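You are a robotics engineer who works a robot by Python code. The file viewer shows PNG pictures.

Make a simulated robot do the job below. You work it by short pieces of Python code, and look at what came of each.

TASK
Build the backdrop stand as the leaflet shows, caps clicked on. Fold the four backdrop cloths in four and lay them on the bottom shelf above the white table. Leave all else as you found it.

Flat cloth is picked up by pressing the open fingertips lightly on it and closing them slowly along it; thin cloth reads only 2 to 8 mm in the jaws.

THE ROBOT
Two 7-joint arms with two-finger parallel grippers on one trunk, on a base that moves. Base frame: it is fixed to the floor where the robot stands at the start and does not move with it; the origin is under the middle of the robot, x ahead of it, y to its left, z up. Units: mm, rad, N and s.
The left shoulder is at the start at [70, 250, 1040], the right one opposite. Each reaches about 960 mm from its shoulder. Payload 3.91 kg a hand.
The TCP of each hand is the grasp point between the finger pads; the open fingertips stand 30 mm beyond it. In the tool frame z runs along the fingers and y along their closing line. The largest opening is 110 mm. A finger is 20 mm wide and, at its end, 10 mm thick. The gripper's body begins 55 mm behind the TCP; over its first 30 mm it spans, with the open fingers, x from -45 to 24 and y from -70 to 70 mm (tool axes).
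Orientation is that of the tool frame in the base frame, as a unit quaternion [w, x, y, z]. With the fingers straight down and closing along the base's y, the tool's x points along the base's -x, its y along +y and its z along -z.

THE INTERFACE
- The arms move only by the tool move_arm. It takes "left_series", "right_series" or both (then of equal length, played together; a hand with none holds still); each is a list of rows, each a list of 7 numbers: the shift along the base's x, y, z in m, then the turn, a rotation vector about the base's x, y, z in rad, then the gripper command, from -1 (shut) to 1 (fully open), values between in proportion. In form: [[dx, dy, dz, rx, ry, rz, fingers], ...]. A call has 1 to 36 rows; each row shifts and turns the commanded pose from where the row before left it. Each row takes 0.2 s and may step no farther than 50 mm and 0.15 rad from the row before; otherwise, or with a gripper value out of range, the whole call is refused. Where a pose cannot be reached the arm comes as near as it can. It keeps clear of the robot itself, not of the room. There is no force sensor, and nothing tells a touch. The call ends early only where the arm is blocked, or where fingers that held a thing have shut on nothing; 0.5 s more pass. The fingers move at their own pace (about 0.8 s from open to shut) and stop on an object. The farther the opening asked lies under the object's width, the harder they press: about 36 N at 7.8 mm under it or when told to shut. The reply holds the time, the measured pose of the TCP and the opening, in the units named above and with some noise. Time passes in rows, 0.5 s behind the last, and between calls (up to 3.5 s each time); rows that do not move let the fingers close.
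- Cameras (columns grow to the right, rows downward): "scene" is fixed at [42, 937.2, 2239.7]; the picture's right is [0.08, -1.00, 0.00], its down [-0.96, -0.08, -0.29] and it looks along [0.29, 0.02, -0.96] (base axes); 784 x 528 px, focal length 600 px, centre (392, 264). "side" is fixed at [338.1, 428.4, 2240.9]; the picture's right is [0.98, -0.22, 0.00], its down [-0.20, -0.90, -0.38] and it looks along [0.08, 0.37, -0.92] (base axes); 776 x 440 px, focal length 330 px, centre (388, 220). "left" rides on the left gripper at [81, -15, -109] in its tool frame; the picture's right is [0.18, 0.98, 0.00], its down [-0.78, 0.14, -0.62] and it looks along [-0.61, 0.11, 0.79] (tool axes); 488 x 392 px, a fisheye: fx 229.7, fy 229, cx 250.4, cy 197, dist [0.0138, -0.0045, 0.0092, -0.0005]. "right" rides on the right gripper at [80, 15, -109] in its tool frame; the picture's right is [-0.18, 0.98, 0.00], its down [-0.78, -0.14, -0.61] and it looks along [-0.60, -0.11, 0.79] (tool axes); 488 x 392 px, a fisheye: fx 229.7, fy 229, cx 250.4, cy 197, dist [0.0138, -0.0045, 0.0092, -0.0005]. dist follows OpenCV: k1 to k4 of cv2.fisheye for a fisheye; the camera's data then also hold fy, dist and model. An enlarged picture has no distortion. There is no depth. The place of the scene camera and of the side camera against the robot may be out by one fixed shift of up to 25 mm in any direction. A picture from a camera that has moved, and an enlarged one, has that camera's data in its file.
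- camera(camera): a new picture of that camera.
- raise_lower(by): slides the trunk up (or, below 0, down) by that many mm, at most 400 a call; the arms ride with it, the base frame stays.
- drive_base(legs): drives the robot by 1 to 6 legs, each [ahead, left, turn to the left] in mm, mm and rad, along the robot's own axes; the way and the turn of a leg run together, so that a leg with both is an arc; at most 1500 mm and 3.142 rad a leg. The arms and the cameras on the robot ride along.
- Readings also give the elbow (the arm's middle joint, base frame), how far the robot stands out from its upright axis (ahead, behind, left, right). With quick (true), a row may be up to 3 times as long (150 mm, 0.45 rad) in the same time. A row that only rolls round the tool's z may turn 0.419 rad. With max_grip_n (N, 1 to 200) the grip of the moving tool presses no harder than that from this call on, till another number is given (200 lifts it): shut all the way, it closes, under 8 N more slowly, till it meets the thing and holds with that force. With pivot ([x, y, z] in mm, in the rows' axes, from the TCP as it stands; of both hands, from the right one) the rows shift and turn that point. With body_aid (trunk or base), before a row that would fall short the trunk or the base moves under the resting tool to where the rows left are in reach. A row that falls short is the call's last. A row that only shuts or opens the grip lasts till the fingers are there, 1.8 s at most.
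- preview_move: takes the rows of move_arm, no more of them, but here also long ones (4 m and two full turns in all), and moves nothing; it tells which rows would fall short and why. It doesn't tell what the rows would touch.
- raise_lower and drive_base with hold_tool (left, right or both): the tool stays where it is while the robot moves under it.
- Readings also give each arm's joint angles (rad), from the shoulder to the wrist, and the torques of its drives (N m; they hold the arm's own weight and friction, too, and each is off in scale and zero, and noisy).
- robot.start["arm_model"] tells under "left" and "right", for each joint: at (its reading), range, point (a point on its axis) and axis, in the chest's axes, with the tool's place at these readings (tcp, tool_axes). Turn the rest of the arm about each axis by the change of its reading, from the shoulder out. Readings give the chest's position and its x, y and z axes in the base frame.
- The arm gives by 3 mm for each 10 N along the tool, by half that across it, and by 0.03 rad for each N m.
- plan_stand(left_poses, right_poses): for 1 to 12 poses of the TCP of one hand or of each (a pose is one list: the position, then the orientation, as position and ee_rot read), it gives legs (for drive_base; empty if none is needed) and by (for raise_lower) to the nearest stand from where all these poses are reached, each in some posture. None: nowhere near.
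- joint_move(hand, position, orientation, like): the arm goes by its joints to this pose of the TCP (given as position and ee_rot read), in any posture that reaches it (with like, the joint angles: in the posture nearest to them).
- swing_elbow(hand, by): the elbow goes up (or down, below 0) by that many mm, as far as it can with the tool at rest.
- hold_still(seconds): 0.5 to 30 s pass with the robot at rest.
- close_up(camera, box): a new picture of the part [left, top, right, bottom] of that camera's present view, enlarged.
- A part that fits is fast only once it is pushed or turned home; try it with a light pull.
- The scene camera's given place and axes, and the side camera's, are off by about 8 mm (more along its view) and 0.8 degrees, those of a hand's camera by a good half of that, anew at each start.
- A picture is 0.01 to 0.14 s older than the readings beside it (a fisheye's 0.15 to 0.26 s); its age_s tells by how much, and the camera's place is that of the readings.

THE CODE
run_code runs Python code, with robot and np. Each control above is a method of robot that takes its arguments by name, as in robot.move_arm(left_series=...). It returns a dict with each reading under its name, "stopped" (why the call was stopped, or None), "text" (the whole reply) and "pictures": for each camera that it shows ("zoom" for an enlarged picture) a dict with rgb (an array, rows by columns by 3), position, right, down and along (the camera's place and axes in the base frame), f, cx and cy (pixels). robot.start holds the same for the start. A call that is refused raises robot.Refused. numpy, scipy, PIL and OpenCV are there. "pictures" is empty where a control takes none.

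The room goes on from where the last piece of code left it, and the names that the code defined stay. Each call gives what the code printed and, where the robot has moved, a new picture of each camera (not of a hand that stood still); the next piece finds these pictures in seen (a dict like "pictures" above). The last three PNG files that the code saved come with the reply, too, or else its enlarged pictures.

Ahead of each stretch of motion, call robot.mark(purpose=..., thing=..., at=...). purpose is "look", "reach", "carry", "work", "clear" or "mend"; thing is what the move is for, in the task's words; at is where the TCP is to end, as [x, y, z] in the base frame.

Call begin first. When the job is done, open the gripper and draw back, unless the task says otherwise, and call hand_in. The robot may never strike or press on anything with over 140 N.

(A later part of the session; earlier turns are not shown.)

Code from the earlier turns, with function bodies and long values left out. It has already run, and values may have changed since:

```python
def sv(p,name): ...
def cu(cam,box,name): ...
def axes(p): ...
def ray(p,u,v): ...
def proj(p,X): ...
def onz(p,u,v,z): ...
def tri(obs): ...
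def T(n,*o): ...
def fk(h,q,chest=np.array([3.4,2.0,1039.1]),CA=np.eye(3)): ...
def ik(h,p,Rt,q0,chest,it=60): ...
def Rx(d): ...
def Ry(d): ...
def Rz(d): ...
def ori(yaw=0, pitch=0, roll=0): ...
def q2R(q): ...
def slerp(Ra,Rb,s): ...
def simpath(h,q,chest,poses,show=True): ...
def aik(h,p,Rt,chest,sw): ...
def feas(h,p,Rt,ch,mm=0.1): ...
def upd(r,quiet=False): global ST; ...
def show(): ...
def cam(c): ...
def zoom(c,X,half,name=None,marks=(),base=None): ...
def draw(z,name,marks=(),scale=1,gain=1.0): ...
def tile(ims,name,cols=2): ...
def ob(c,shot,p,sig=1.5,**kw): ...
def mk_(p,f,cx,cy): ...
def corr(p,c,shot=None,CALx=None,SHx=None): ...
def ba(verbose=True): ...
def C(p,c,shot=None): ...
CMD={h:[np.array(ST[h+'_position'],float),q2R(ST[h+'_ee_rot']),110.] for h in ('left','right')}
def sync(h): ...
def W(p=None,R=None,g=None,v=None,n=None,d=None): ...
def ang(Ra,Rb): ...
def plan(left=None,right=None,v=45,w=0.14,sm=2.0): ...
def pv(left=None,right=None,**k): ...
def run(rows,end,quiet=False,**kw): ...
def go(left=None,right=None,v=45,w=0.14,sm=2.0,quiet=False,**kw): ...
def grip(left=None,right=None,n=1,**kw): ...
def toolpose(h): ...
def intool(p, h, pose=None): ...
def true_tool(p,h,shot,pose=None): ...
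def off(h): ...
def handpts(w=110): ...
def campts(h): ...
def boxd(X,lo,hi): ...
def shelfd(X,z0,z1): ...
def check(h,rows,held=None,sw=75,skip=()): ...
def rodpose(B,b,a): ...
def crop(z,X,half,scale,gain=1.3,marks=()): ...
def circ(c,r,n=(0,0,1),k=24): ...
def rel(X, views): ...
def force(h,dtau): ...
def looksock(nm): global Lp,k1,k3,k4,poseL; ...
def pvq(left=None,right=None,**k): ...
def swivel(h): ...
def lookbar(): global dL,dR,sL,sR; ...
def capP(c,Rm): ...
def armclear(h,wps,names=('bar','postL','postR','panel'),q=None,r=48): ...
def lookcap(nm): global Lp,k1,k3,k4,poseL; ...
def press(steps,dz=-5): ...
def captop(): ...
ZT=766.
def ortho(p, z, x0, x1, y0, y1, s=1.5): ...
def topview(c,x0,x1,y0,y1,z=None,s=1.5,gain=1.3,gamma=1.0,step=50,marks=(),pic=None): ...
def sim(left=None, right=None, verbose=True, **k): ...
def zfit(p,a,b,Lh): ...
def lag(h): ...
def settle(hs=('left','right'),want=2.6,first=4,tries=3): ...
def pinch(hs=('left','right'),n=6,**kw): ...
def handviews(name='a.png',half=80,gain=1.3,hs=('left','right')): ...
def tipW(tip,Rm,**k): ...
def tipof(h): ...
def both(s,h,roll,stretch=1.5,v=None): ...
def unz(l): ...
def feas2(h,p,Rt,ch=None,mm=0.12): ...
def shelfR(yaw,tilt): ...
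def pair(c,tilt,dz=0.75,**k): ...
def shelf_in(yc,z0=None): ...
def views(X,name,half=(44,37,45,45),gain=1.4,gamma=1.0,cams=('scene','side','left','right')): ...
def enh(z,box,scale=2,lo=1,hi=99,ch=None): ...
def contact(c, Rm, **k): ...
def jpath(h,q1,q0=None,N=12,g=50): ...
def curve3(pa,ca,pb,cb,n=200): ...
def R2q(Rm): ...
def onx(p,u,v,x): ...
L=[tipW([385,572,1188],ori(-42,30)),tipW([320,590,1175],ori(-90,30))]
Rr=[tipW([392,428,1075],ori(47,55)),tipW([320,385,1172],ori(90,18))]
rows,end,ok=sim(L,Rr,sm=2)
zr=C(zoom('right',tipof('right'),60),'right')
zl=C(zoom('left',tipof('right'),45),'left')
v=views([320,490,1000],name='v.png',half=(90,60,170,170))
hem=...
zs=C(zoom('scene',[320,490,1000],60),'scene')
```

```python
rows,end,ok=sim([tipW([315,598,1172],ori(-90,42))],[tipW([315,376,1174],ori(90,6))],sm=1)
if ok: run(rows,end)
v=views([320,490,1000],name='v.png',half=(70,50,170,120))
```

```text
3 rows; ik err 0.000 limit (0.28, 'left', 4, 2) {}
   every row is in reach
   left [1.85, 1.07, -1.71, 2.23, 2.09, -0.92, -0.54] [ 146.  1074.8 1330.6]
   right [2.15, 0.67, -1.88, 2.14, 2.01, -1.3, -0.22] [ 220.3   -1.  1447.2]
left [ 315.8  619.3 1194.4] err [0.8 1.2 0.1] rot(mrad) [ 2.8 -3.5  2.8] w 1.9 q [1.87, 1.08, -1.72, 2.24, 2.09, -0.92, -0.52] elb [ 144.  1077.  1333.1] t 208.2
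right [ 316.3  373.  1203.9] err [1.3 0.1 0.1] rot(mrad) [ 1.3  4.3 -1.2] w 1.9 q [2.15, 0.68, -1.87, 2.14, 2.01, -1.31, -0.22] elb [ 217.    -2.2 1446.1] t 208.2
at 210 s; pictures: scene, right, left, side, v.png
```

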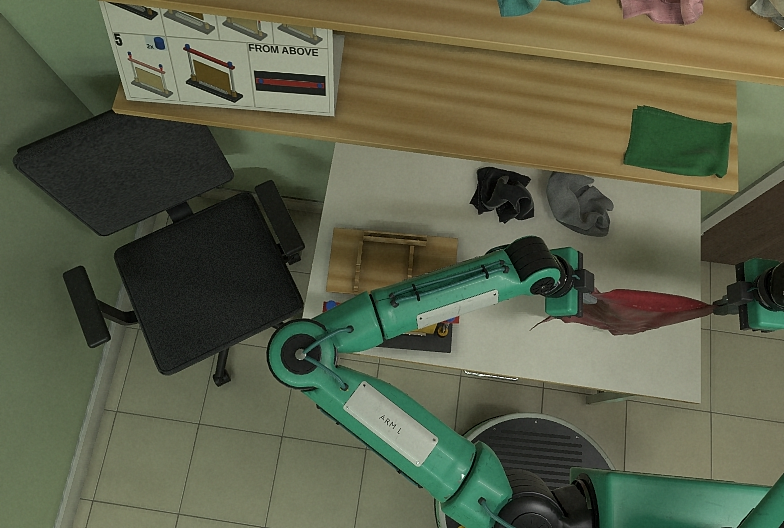

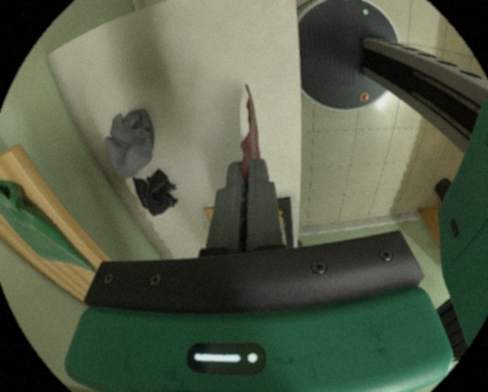

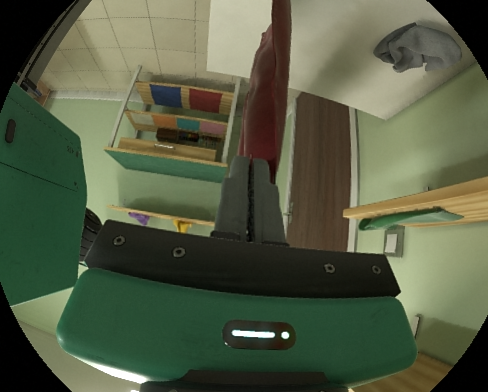

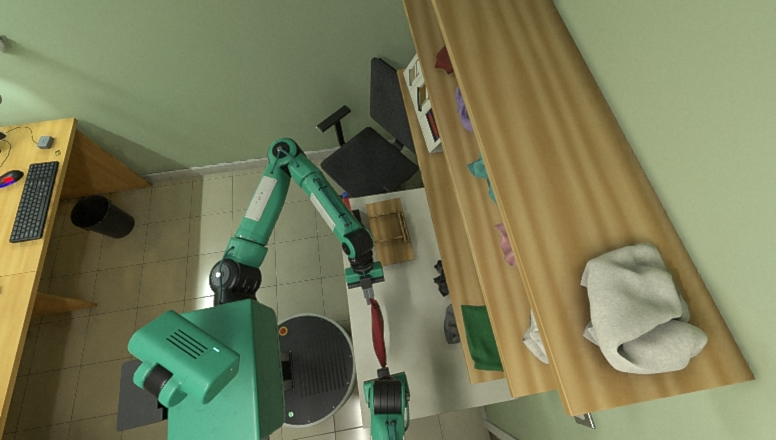

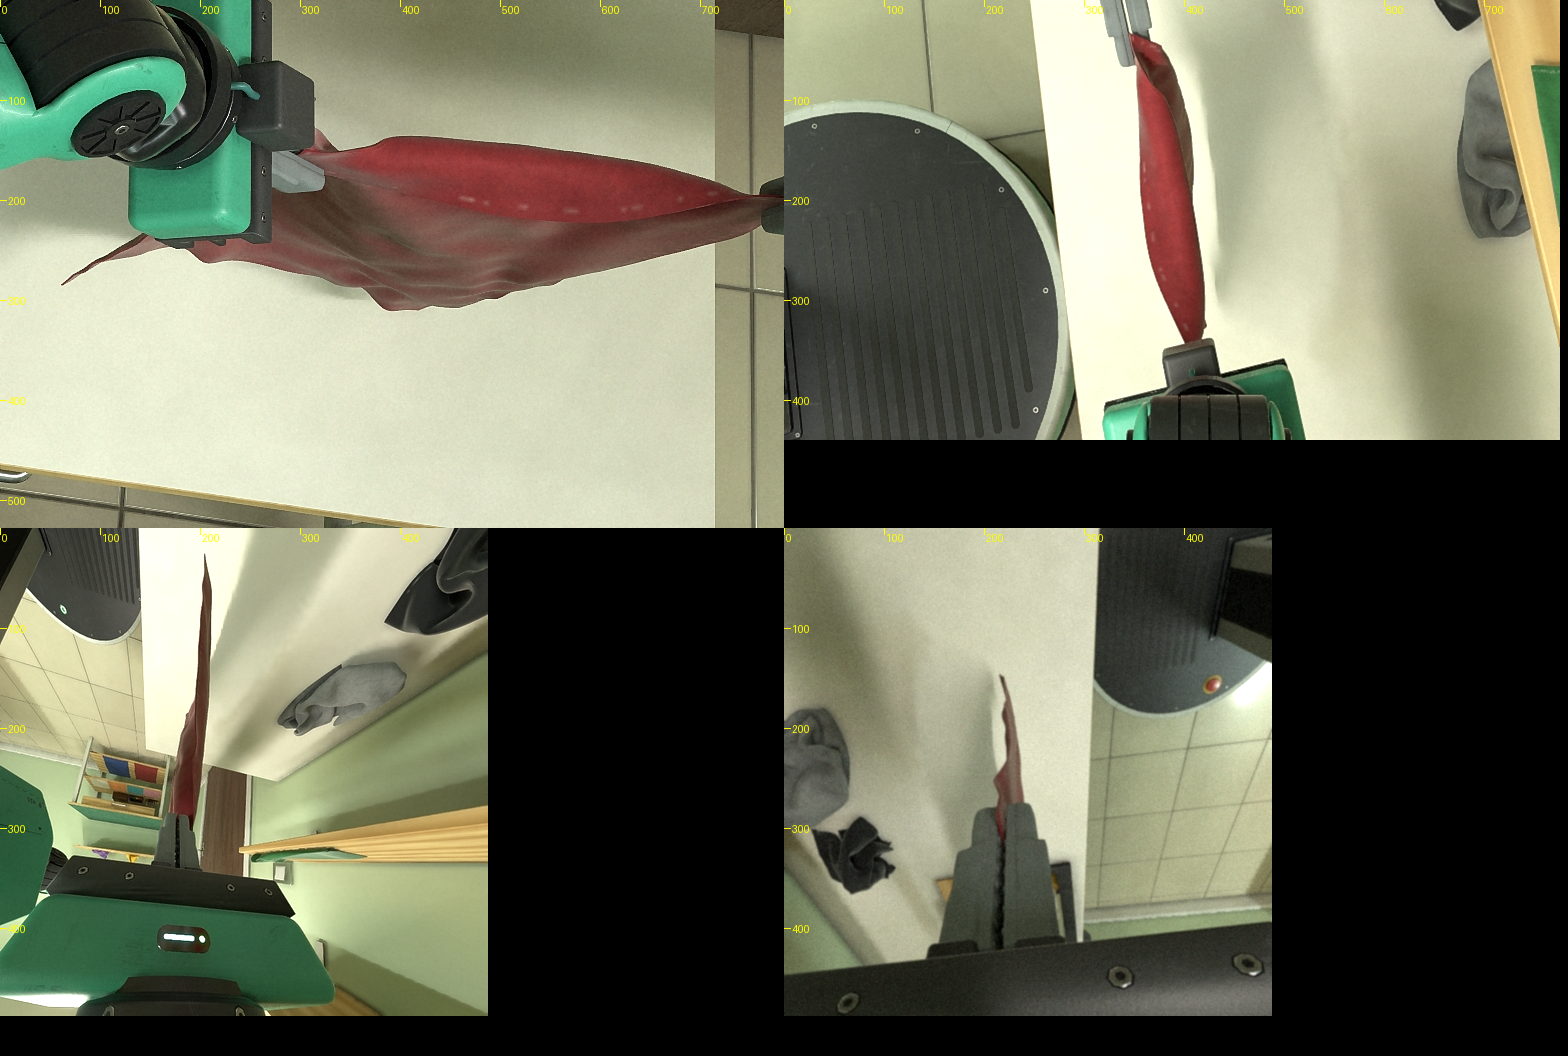

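```python
print('B',tri([(v['scene'],62,285),(v['left'],205,27)]))
for uv in [(385,308),(420,310),(365,290)]: print('C',tri([(v['scene'],*uv),(v['right'],217,147)]))
hem=curve3(v['scene'],[(335,158),(370,178),(420,198),(480,212),(550,221),(620,221),(690,211),(745,200)],v['side'],[(350,45),(355,80),(356,130),(358,200),(368,260),(385,305),(405,340)])
print(np.linalg.norm(np.diff(hem,axis=0),axis=1).sum())
zs=C(zoom('scene',[315,490,1000],66),'scene'); enh(zs,[0,100,784,400],2).save('a.png')
```

```text
B (array([306.3, 651.4, 879.1]), [0.1, 0.1])
C (array([330.9, 424.1, 785. ]), [2.2, 2.2])
C (array([327. , 414.4, 817.9]), [4.4, 4.4])
C (array([338.1, 430.1, 769.7]), [4.4, 4.4])
(335, 158) [ 315.  593. 1194.] [0.1, 0.1] 10
(370, 178) [ 311.8  569.8 1174.5] [0.1, 0.1] 35
(420, 198) [ 306.5  543.  1165.8] [0.1, 0.1] 62
(480, 212) [ 301.8  514.8 1166.6] [0.1, 0.1] 90
(550, 221) [ 299.3  483.5 1171.1] [0.0, 0.0] 121
(620, 221) [ 300.8  453.1 1177.1] [0.1, 0.1] 152
(690, 211) [ 310.6  415.9 1169.4] [0.0, 0.0] 192
(745, 200) [ 311.2  409.  1204.3] [2.6, 2.6] 199
225.34700117212736
at 210 s; pictures: a.png
```

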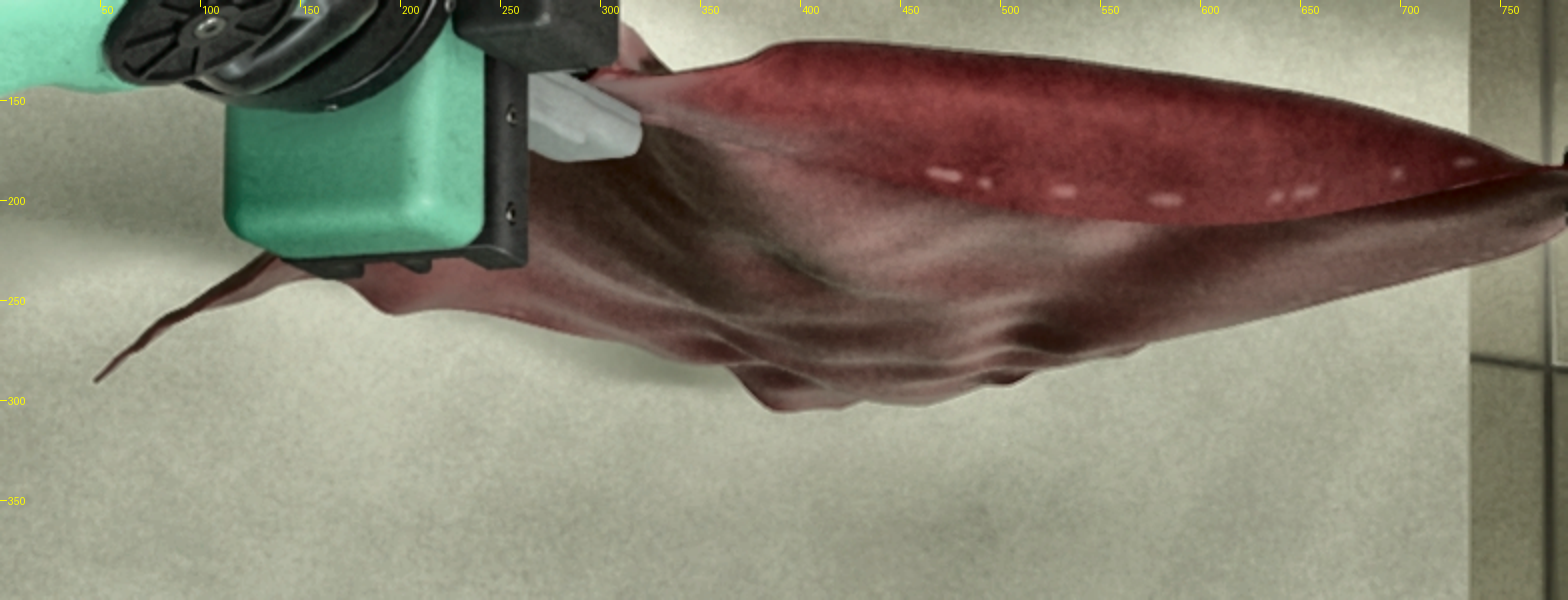

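```python
for uv in [(460,307),(500,299),(520,290),(560,280)]: print('C',tri([(v['scene'],*uv),(v['right'],217,147)]))
zl=C(zoom('left',[320,430,860],35),'left'); zr=C(zoom('right',[320,450,860],45),'right')
tile([enh(zl,[0,0,488,488],1.5),enh(zr,[0,0,488,488],1.5)],'a.png')
for zz in (790,820,850,880,910):
    X=onz(v['right'],217,147,zz); print(np.round(X),np.round(proj(zl,X)),np.round(proj(v['scene'],X)))
```

```text
C (array([324.3, 403.8, 854.7]), [5.1, 5.1])
C (array([323.1, 393.9, 890.7]), [4.3, 4.3])
C (array([323.8, 389.2, 909. ]), [2.5, 2.5])
C (array([323.2, 380.1, 942.7]), [1.3, 1.3])
[333. 423. 790.] [281. 165.] [388. 300.]
[331. 415. 820.] [266. 243.] [419. 296.]
[329. 406. 850.] [251. 320.] [451. 291.]
[328. 398. 880.] [236. 396.] [484. 286.]
[326. 390. 910.] [221. 471.] [519. 281.]
at 210 s; pictures: a.png
```

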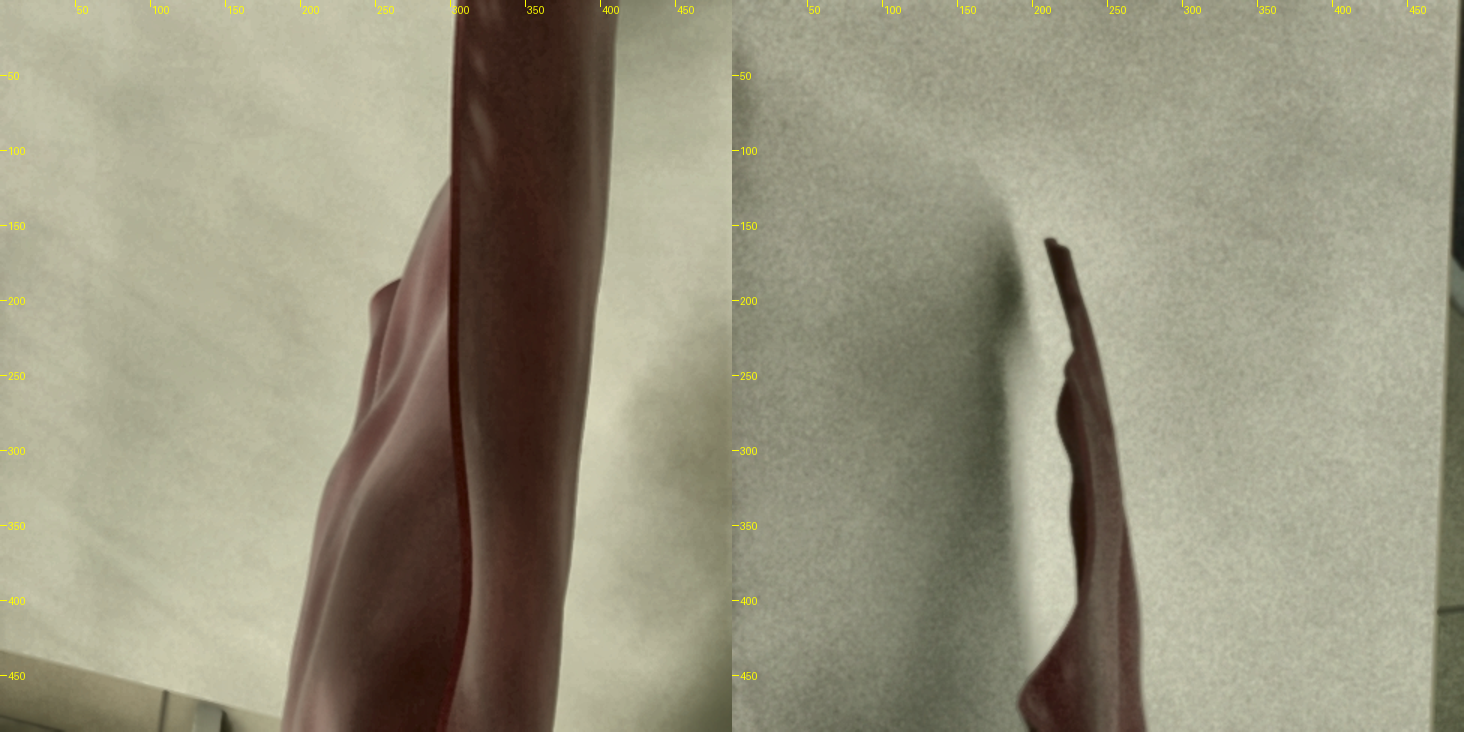

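```python
z1=C(zoom('side',[318,595,1180],14),'side'); z2=C(zoom('scene',[318,595,1180],22),'scene'); z3=C(zoom('left',[318,598,1150],60),'left'); z4=C(zoom('scene',[320,600,860],28),'scene')
tile([enh(z1,[0,0,776,440],1),enh(z2,[0,0,784,528],1),enh(z3,[0,0,488,488],1.08),enh(z4,[0,0,784,528],1)],'a.png')
print(tri([(v['scene'],150,238),(zr,190,460)]),tri([(v['scene'],195,257),(zr,228,400)]))
```

```text
(array([368.9, 575. , 784.1]), [7.5, 7.5]) (array([349.9, 545. , 783.1]), [1.6, 1.6])
at 210 s; pictures: a.png
```

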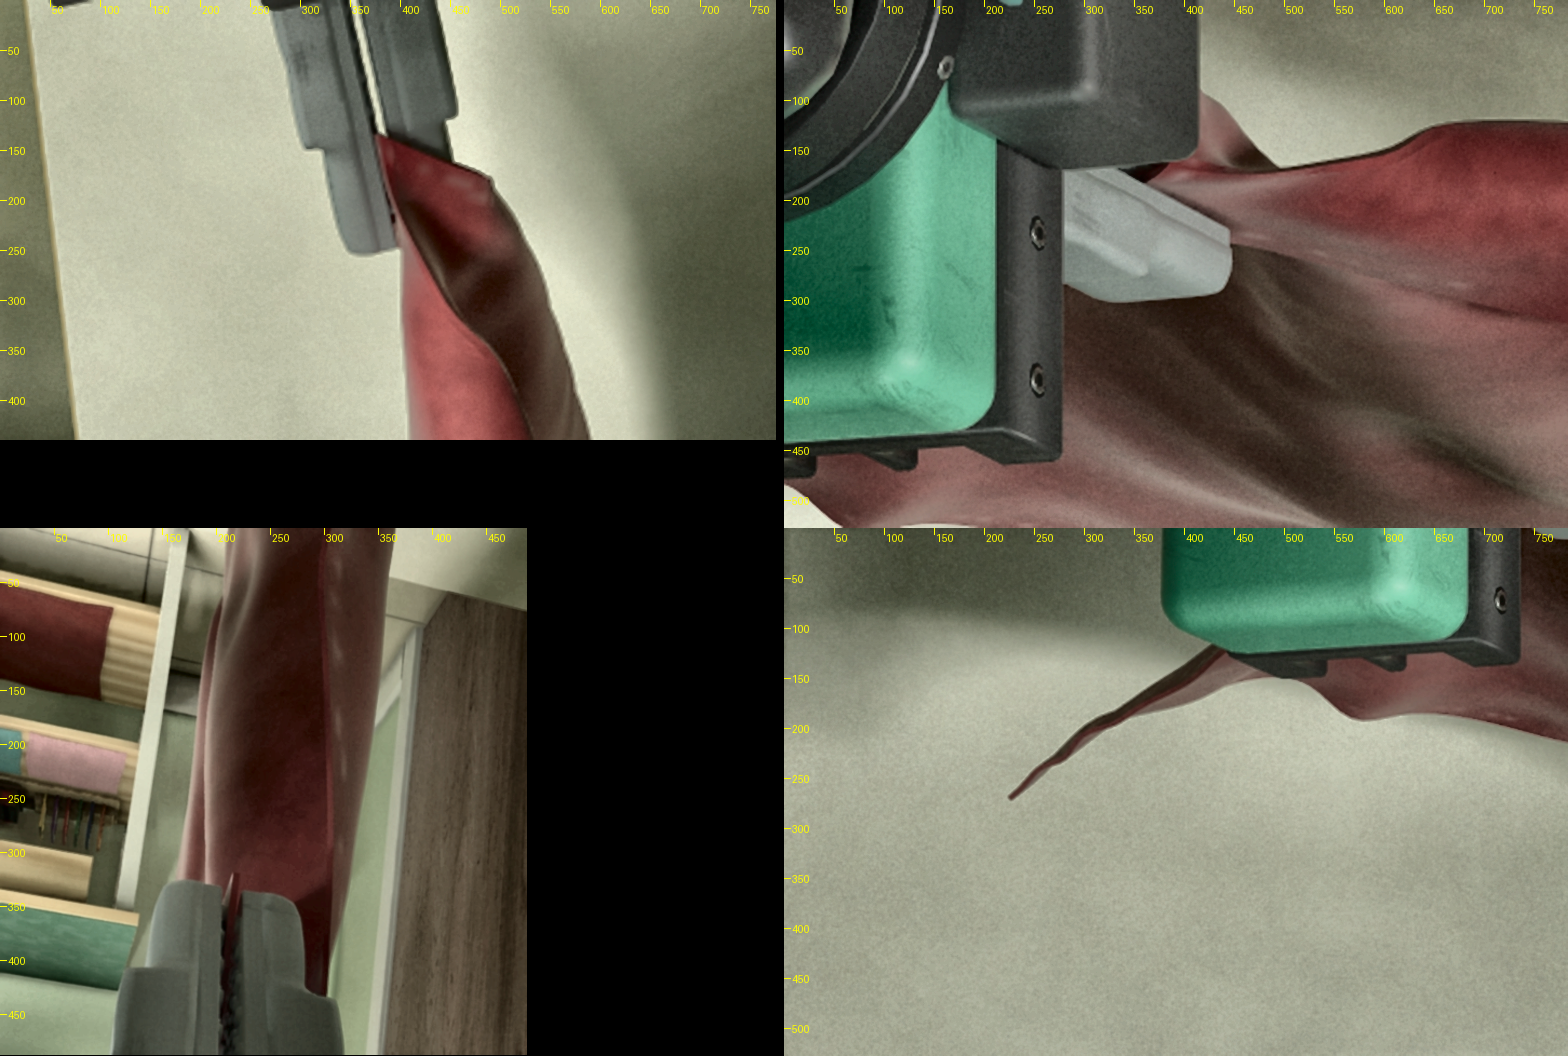

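```python
RLh=ori(15,-15,-55); RRh=ori(90,6)
print(RLh, ang(CMD['left'][1],RLh))
rows,end,ok=sim([tipW([300,528,1176],RLh)],[tipW([300,297,1172],RRh)],sm=1.5)
```

```text
[[-0.9 -0.4  0.1]
 [-0.2  0.5 -0.8]
 [ 0.3 -0.8 -0.6]] 1.9526764841372806
16 rows; ik err 0.000 limit (0.18, 'left', 4, 15) {}
   every row is in reach
   left [2.11, 0.94, -2.11, 2.33, 2.24, -0.36, 1.29] [ 163.5 1046.6 1395.6]
   right [2.18, 0.9, -1.91, 2.23, 1.99, -1.38, -0.33] [ 164.3  -69.6 1418.8]
at 210 s; pictures: scene, side
```

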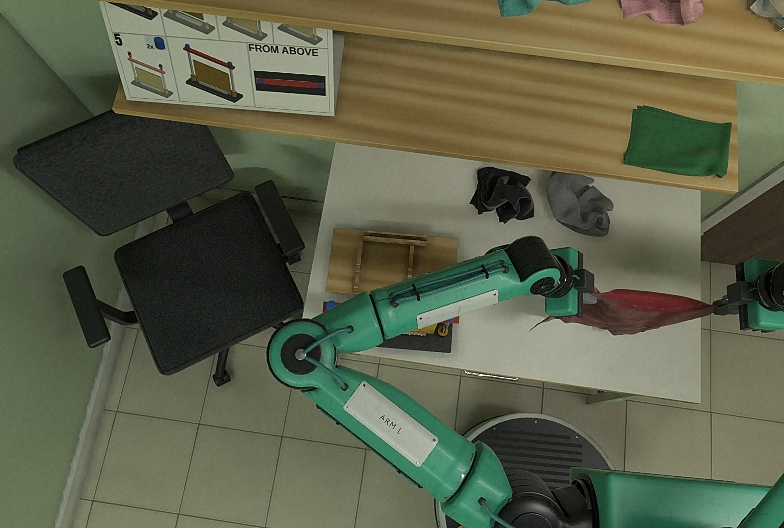

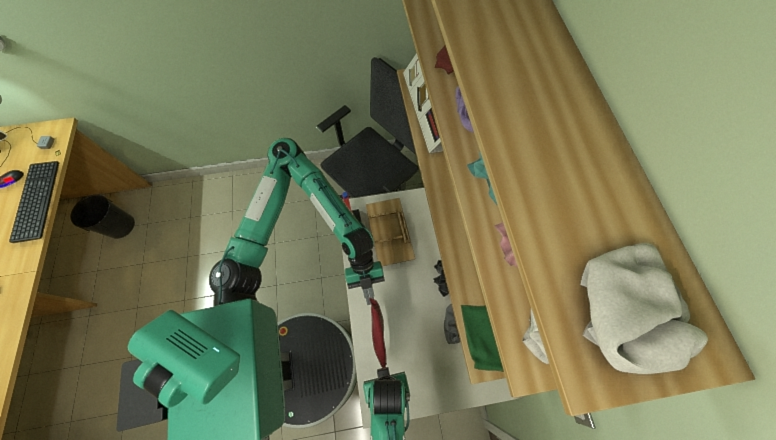

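```python
yl,yr=528,297
def lay(x,z,tilt,RL_=None,dy=0,**k):
    return tipW([x,yl+dy,z+2],RLh if RL_ is None else RL_,**k),tipW([x,yr+dy,z],Ry(-tilt)@RRh,**k)
RLe=ori(0,5,-42)
seq=[lay(290,1165,0),lay(292,1125,3),lay(345,1078,10),lay(500,935,25),lay(430,915,30,slerp(RLh,RLe,0.4)),lay(365,850,36,slerp(RLh,RLe,0.8)),lay(335,783,40,RLe)]
L,Rr=unz(seq)
for n in (1,4,7): sim(L[:n],Rr[:n],sm=1.5)
```

```text
16 rows; ik err 0.000 limit (0.15, 'left', 4, 15) {}
   every row is in reach
   left [2.11, 0.95, -2.14, 2.36, 2.2, -0.33, 1.32] [ 162.8 1047.2 1395.3]
   right [2.17, 0.91, -1.92, 2.26, 1.97, -1.36, -0.31] [ 162.1  -72.1 1416.7]
23 rows; ik err 0.000 limit (0.16, 'left', 4, 14) {}
   every row is in reach
   left [1.31, 0.68, -1.76, 1.53, 2.4, -0.57, 0.59] [ 256.1  970.4 1190.7]
   right [1.71, 0.71, -2.14, 1.89, 1.05, -0.86, -0.17] [ 256.7  -16.4 1307. ]
29 rows; ik err 0.001 limit (0.02, 'left', 3, 28) {('l', 'hand', 'table'): (18, 28), ('r', 'hand', 'table'): (16, 28)}
   every row is in reach
   left [1.54, 0.43, -2.55, 1.83, 1.97, 0.13, 0.74] [ 312.2  890.8 1249.1]
   right [1.2, 0.77, -2.24, 2.12, -0.04, -1.14, 0.47] [ 219.   -33.5 1155.7]
at 210 s; pictures: scene, side
```

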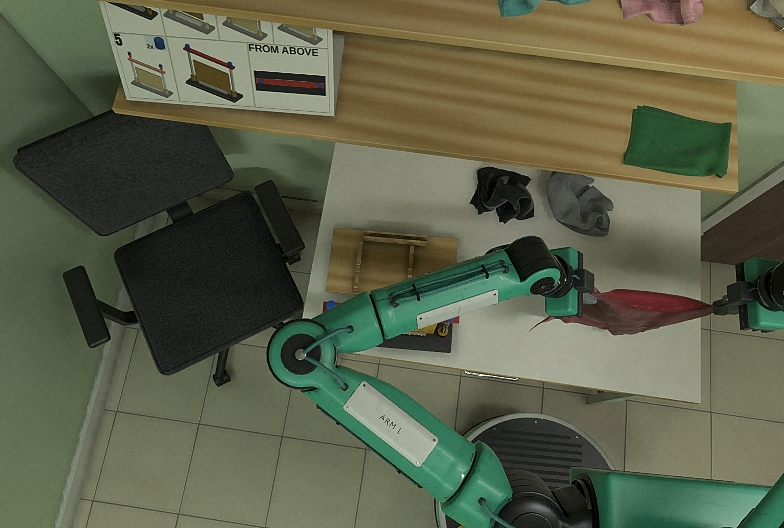

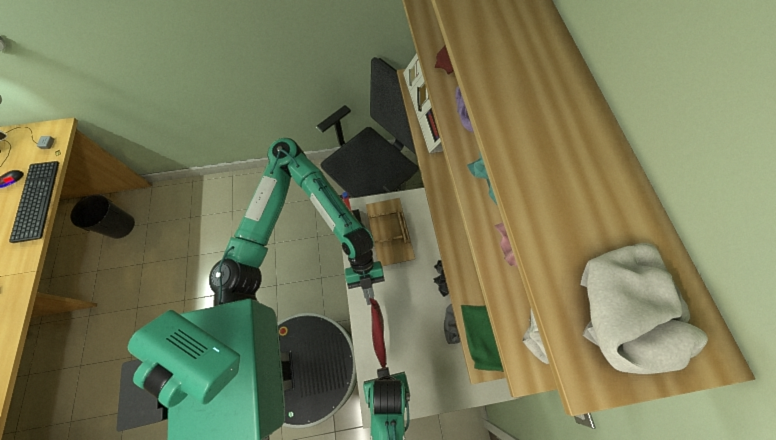

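```python
rows,end=plan(L[:1],Rr[:1],sm=1.5); run(rows,end)
v=views([290,415,1000],name='v.png',half=(75,50,170,120))
```

```text
left [ 288.5  549.6 1183.8] err [ 0.6 -3.3  0.2] rot(mrad) [ -5.    0.2 -10.4] w 1.9 q [2.12, 0.94, -2.14, 2.36, 2.21, -0.33, 1.31] elb [ 165.1 1046.1 1396. ] t 213.8
right [ 290.9  295.9 1194.5] err [ 0.9  2.  -0.3] rot(mrad) [12.7  1.4  0.1] w 1.9 q [2.18, 0.92, -1.92, 2.27, 1.98, -1.35, -0.31] elb [ 158.1  -71.9 1418.1] t 213.8
at 214 s; pictures: scene, right, left, side, v.png
```

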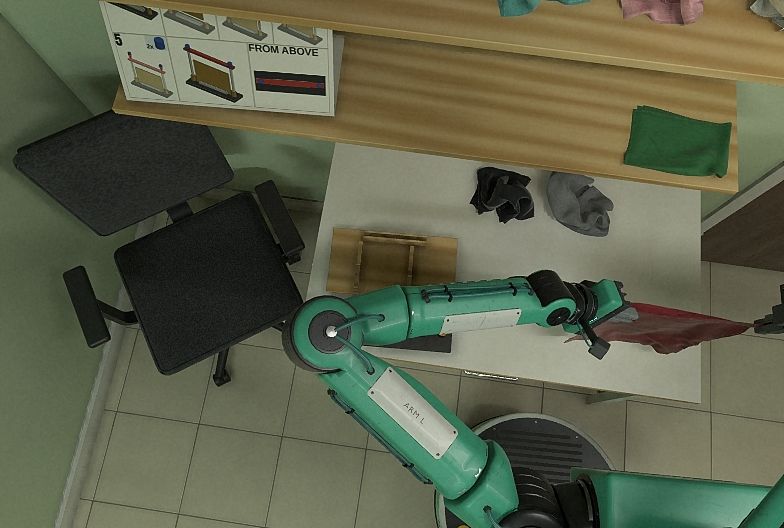

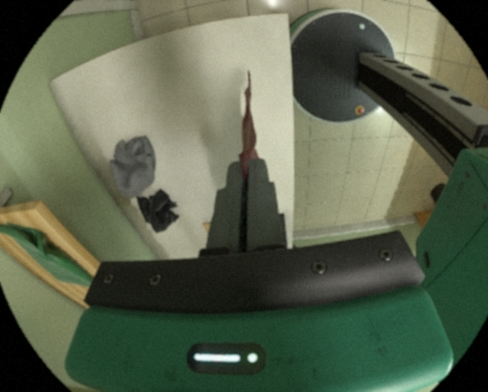

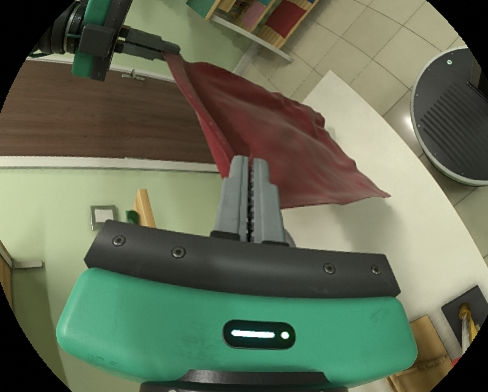

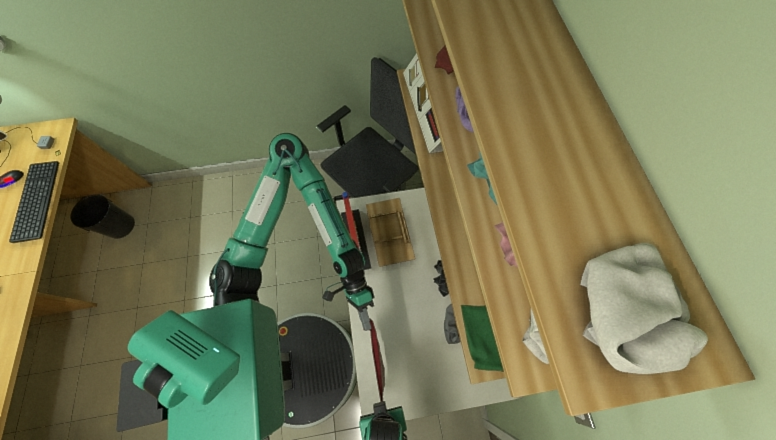

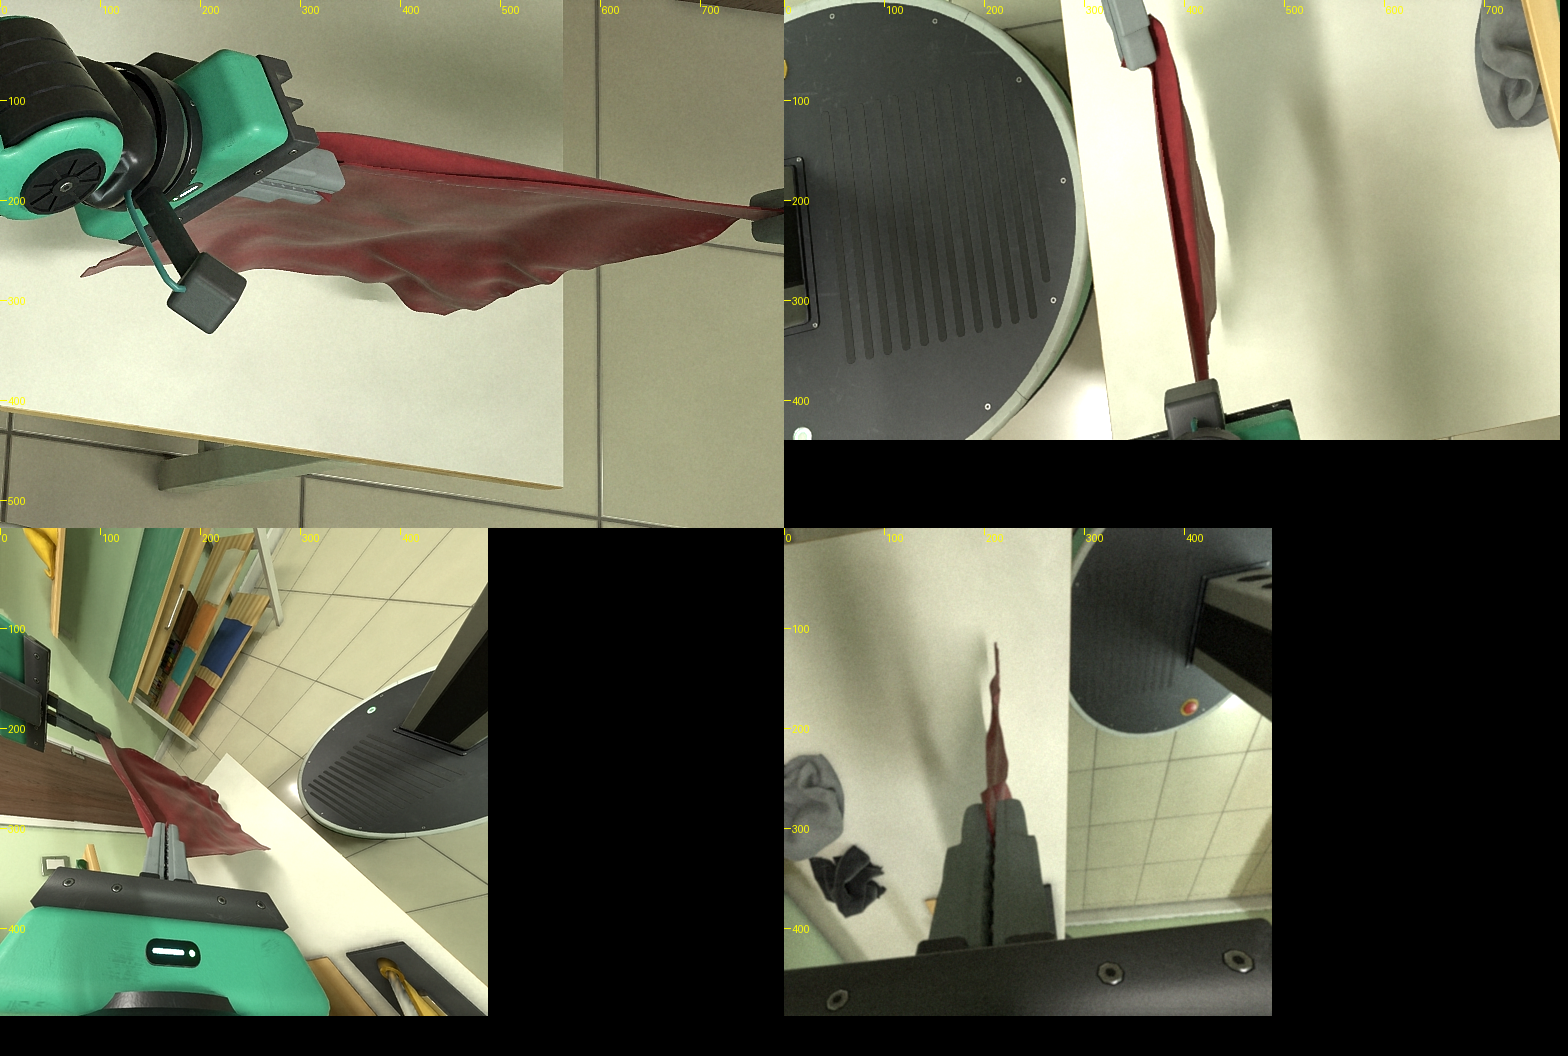

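```python
zl=C(zoom('left',[300,450,850],80),'left'); zs=C(zoom('scene',[300,440,850],55),'scene')
tile([enh(zl,[0,0,488,488],1.5),enh(zs,[0,100,784,450],1.2)],'a.png')
print('B',tri([(v['scene'],80,277),(v['left'],270,321)]))
for uv in [(390,285),(410,310),(445,315),(480,307)]: print(tri([(v['scene'],*uv),(v['right'],211,114)]))
```

```text
B (array([291.5, 553.9, 822.7]), [2.2, 2.2])
(array([304.7, 323.3, 768. ]), [8.0, 8.0])
(array([295.2, 317.8, 781.8]), [1.3, 1.3])
(array([291. , 309.5, 815. ]), [4.4, 4.4])
(array([291. , 301.8, 849.6]), [3.2, 3.2])
at 214 s; pictures: a.png
```

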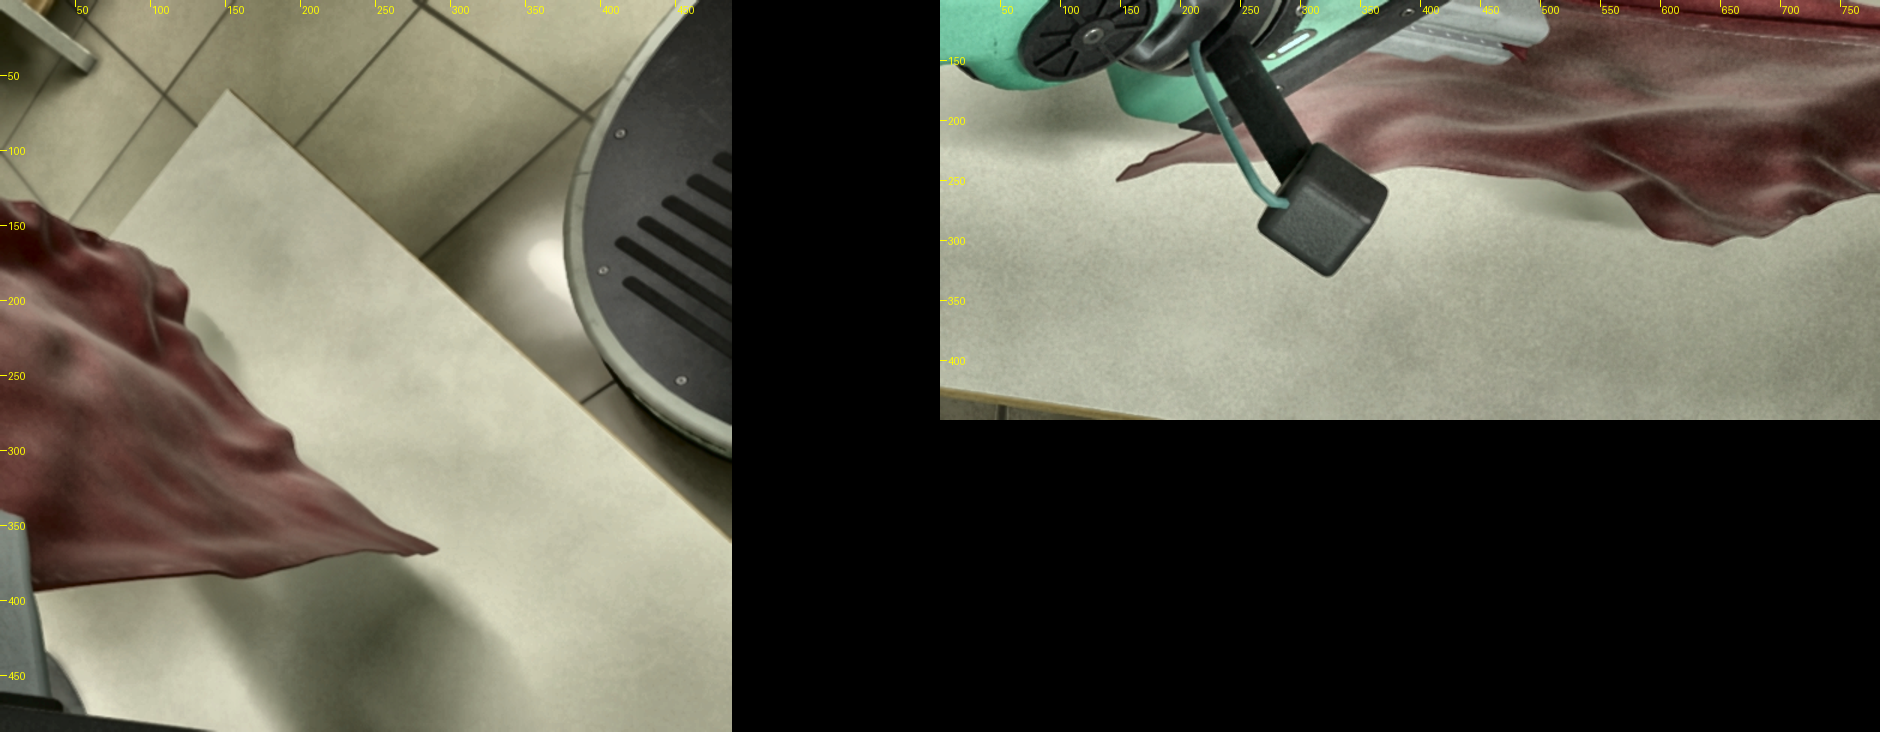

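```python
yl,yr=521,299
def lay(x,z,tilt,RL_=None,dz=-28,**k):
    return tipW([x,yl,z+dz],RLh if RL_ is None else RL_,**k),tipW([x,yr,z],Ry(-tilt)@RRh,**k)
RLm=ori(8,-8,-45)
seq=[lay(293,1156,2,dz=-22,v=30),lay(335,1112,8,v=35),lay(420,1035,16,slerp(RLh,RLm,.5),v=40),lay(525,945,25,RLm,dz=-24,v=40)]
L,Rr=unz(seq)
rows,end,ok=sim(L,Rr,sm=1.5)
robot.mark(purpose='work',thing='red backdrop cloth',at=[512,296,972])
if ok: run(rows,end)
im=topview('scene',200,620,200,700,s=1.8); im2=topview('side',200,620,200,700,s=1.8); tile([im,im2],'a.png')
```

```text
11 rows; ik err 0.000 limit (0.16, 'left', 4, 0) {('l', 'hand', 'shelf1'): (28, 10), ('l', 'arm', 'shelf1'): (33, 10)}
   every row is in reach
   left [1.41, 0.55, -1.86, 1.39, 2.3, -0.69, 0.56] [ 289.8  927.2 1216.3]
   right [1.72, 0.68, -2.13, 1.81, 1.13, -0.84, -0.24] [ 263.5   -6.6 1313. ]
left [524.3 540.6 942.4] err [-0.7 -1.8  0.4] rot(mrad) [-6.6  3.2 -3. ] w 1.9 q [1.43, 0.56, -1.87, 1.42, 2.31, -0.68, 0.57] elb [ 288.9  931.1 1218. ] t 217.0
right [512.4 296.  971.3] err [ 0.   0.1 -0.7] rot(mrad) [5.  3.5 8.5] w 1.9 q [1.72, 0.7, -2.12, 1.83, 1.13, -0.84, -0.25] elb [ 258.9  -10.1 1311.1] t 217.0
at 218 s; pictures: scene, right, left, side, a.png
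```

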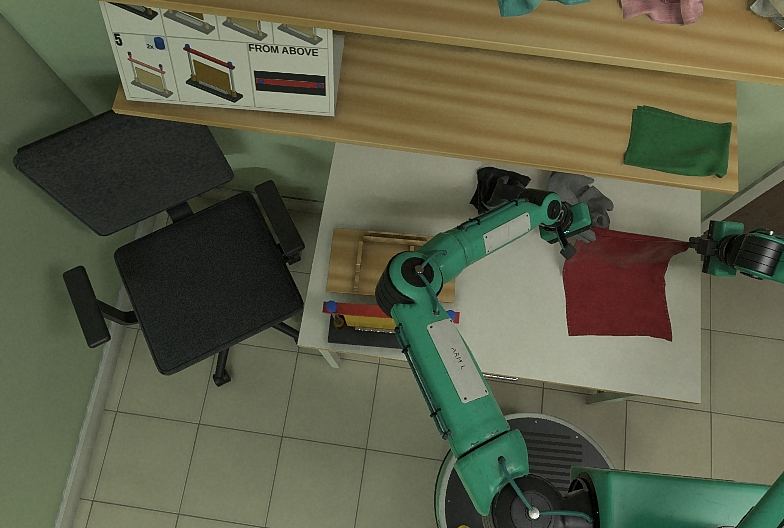

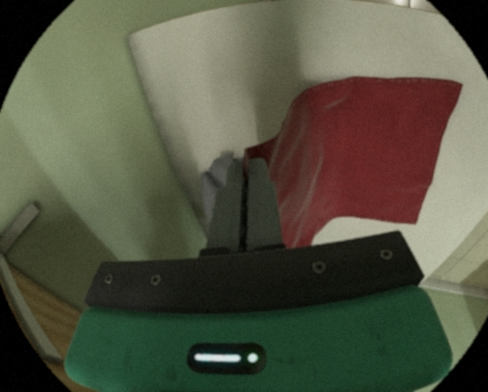

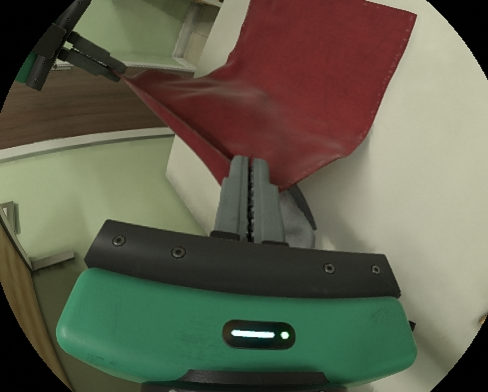

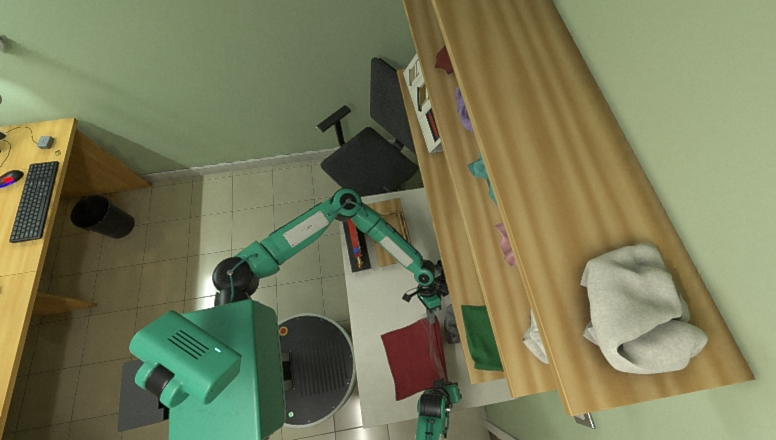

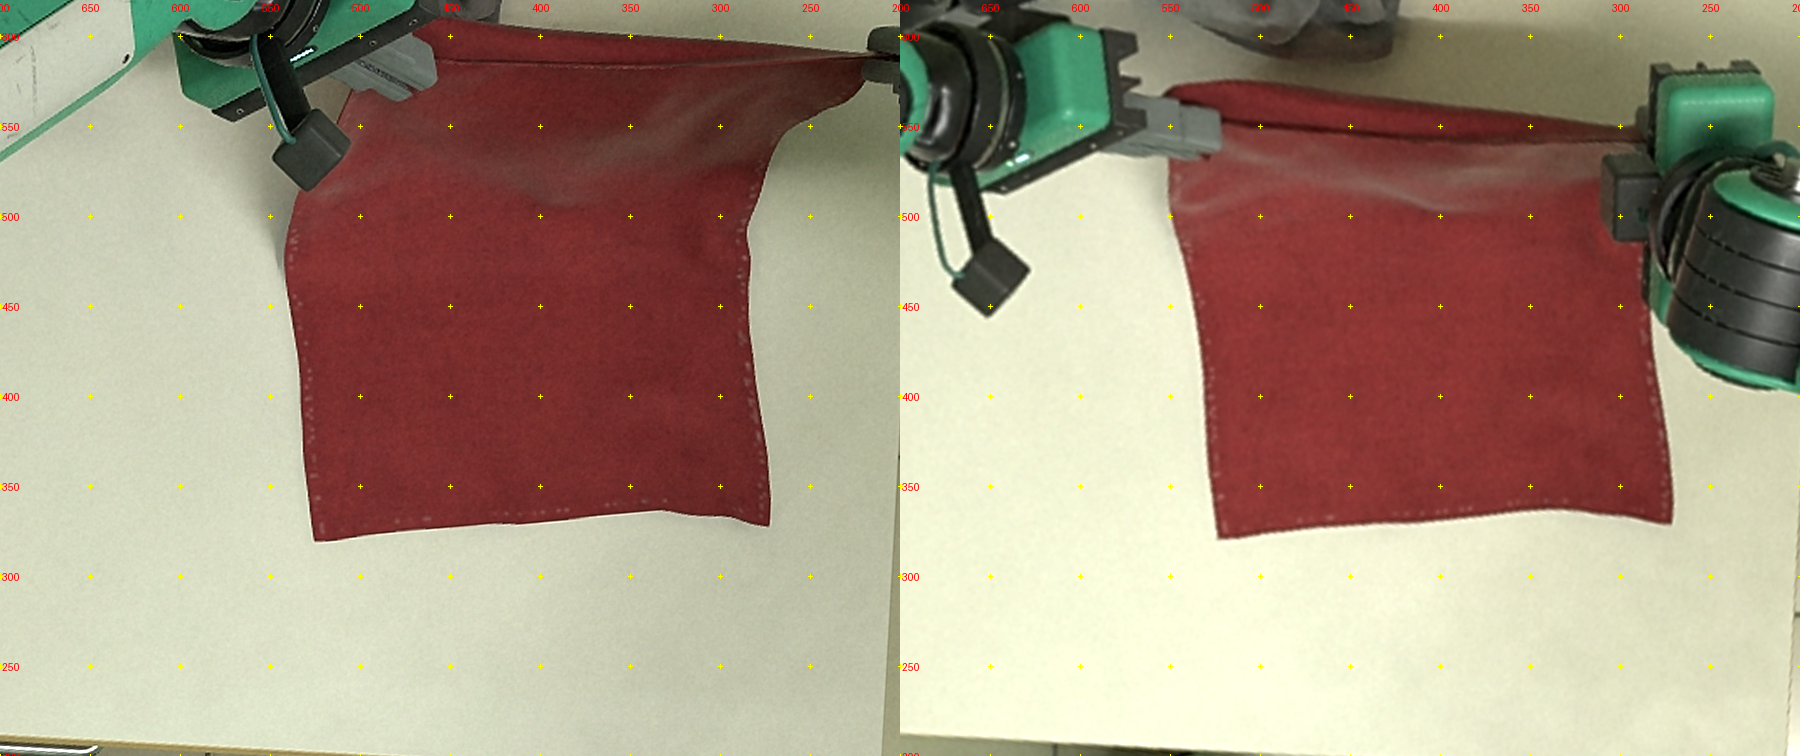

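```python
def two(l,RL_,r,RR_,**k): return tipW([l[0],l[1],ZT+l[2]],RL_,**k),tipW([r[0],r[1],ZT+r[2]],RR_,**k)
RLe=ori(0,-5,-30); RRe=Ry(-42)@ori(92,6)
RR0=CMD['right'][1]
seq=[two((462,520,138),slerp(RLm,RLe,.3),(470,299,152),slerp(RR0,RRe,.3),v=40),
     two((400,518,98),slerp(RLm,RLe,.6),(412,297,108),slerp(RR0,RRe,.6),v=40),
     two((356,515,52),slerp(RLm,RLe,.9),(371,295,56),slerp(RR0,RRe,.9),v=30),
     two((337,514,19),RLe,(352,294,19),RRe,v=25)]
L,Rr=unz(seq)
rows,end,ok=sim(L,Rr,sm=1.5)
```

```text
9 rows; ik err 0.000 limit (0.11, 'left', 3, 8) {('l', 'hand', 'table'): (19, 8), ('r', 'hand', 'table'): (18, 8)}
   every row is in reach
   left [1.57, 0.36, -2.45, 1.78, 1.79, -0.21, 1.12] [ 325.3  860.7 1258.4]
   right [1.2, 0.77, -2.22, 2.1, -0.06, -1.13, 0.43] [ 219.7  -35.4 1155.9]
at 218 s; pictures: scene, side
```

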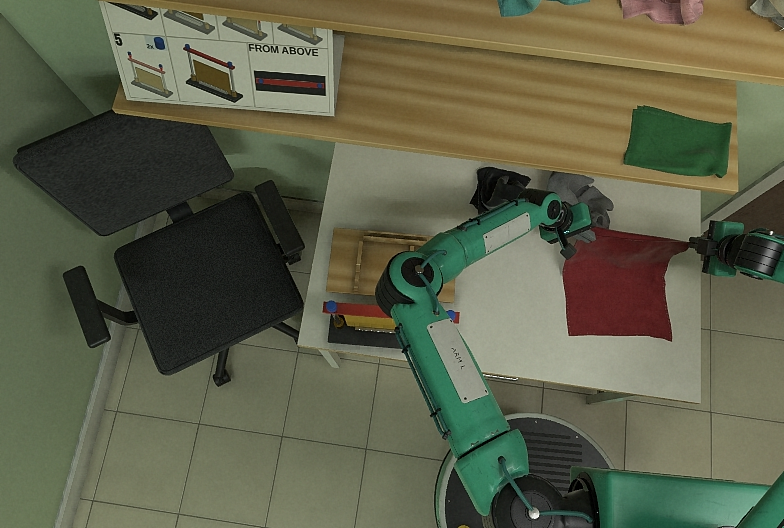

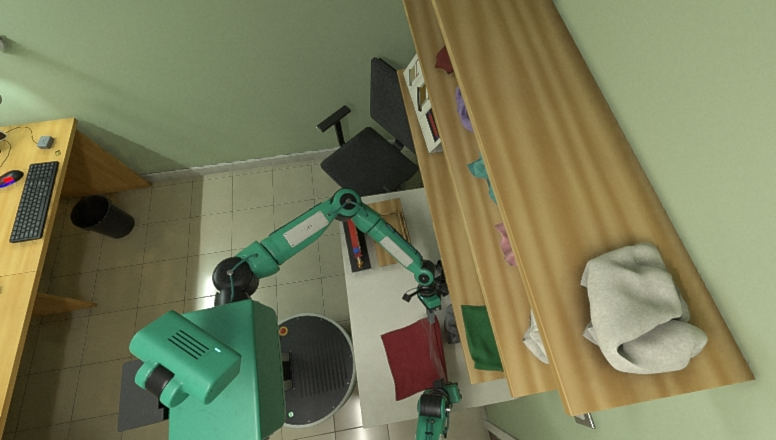

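```python
robot.mark(purpose='work',thing='red backdrop cloth',at=[332,291,807])
run(rows,end)
im=topview('scene',250,600,220,620,s=2); im2=topview('side',250,600,220,620,s=2); tile([im,im2],'a.png')
```

```text
left [339.2 529.6 811.3] err [-0.1  0.6  0.4] rot(mrad) [-0.8  2.   1. ] w 1.9 q [1.39, 0.51, -2.18, 1.78, 1.53, -0.45, 1.21] elb [ 293.1  916.  1199.9] t 219.7
right [332.7 290.5 806.8] err [ 0.6 -0.4 -0.4] rot(mrad) [-3.4  4.2 -0.4] w 1.9 q [1.16, 0.8, -2.15, 2.1, -0.06, -1.12, 0.38] elb [ 202.9  -43.2 1147. ] t 219.7
at 220 s; pictures: scene, right, left, side, a.png
```

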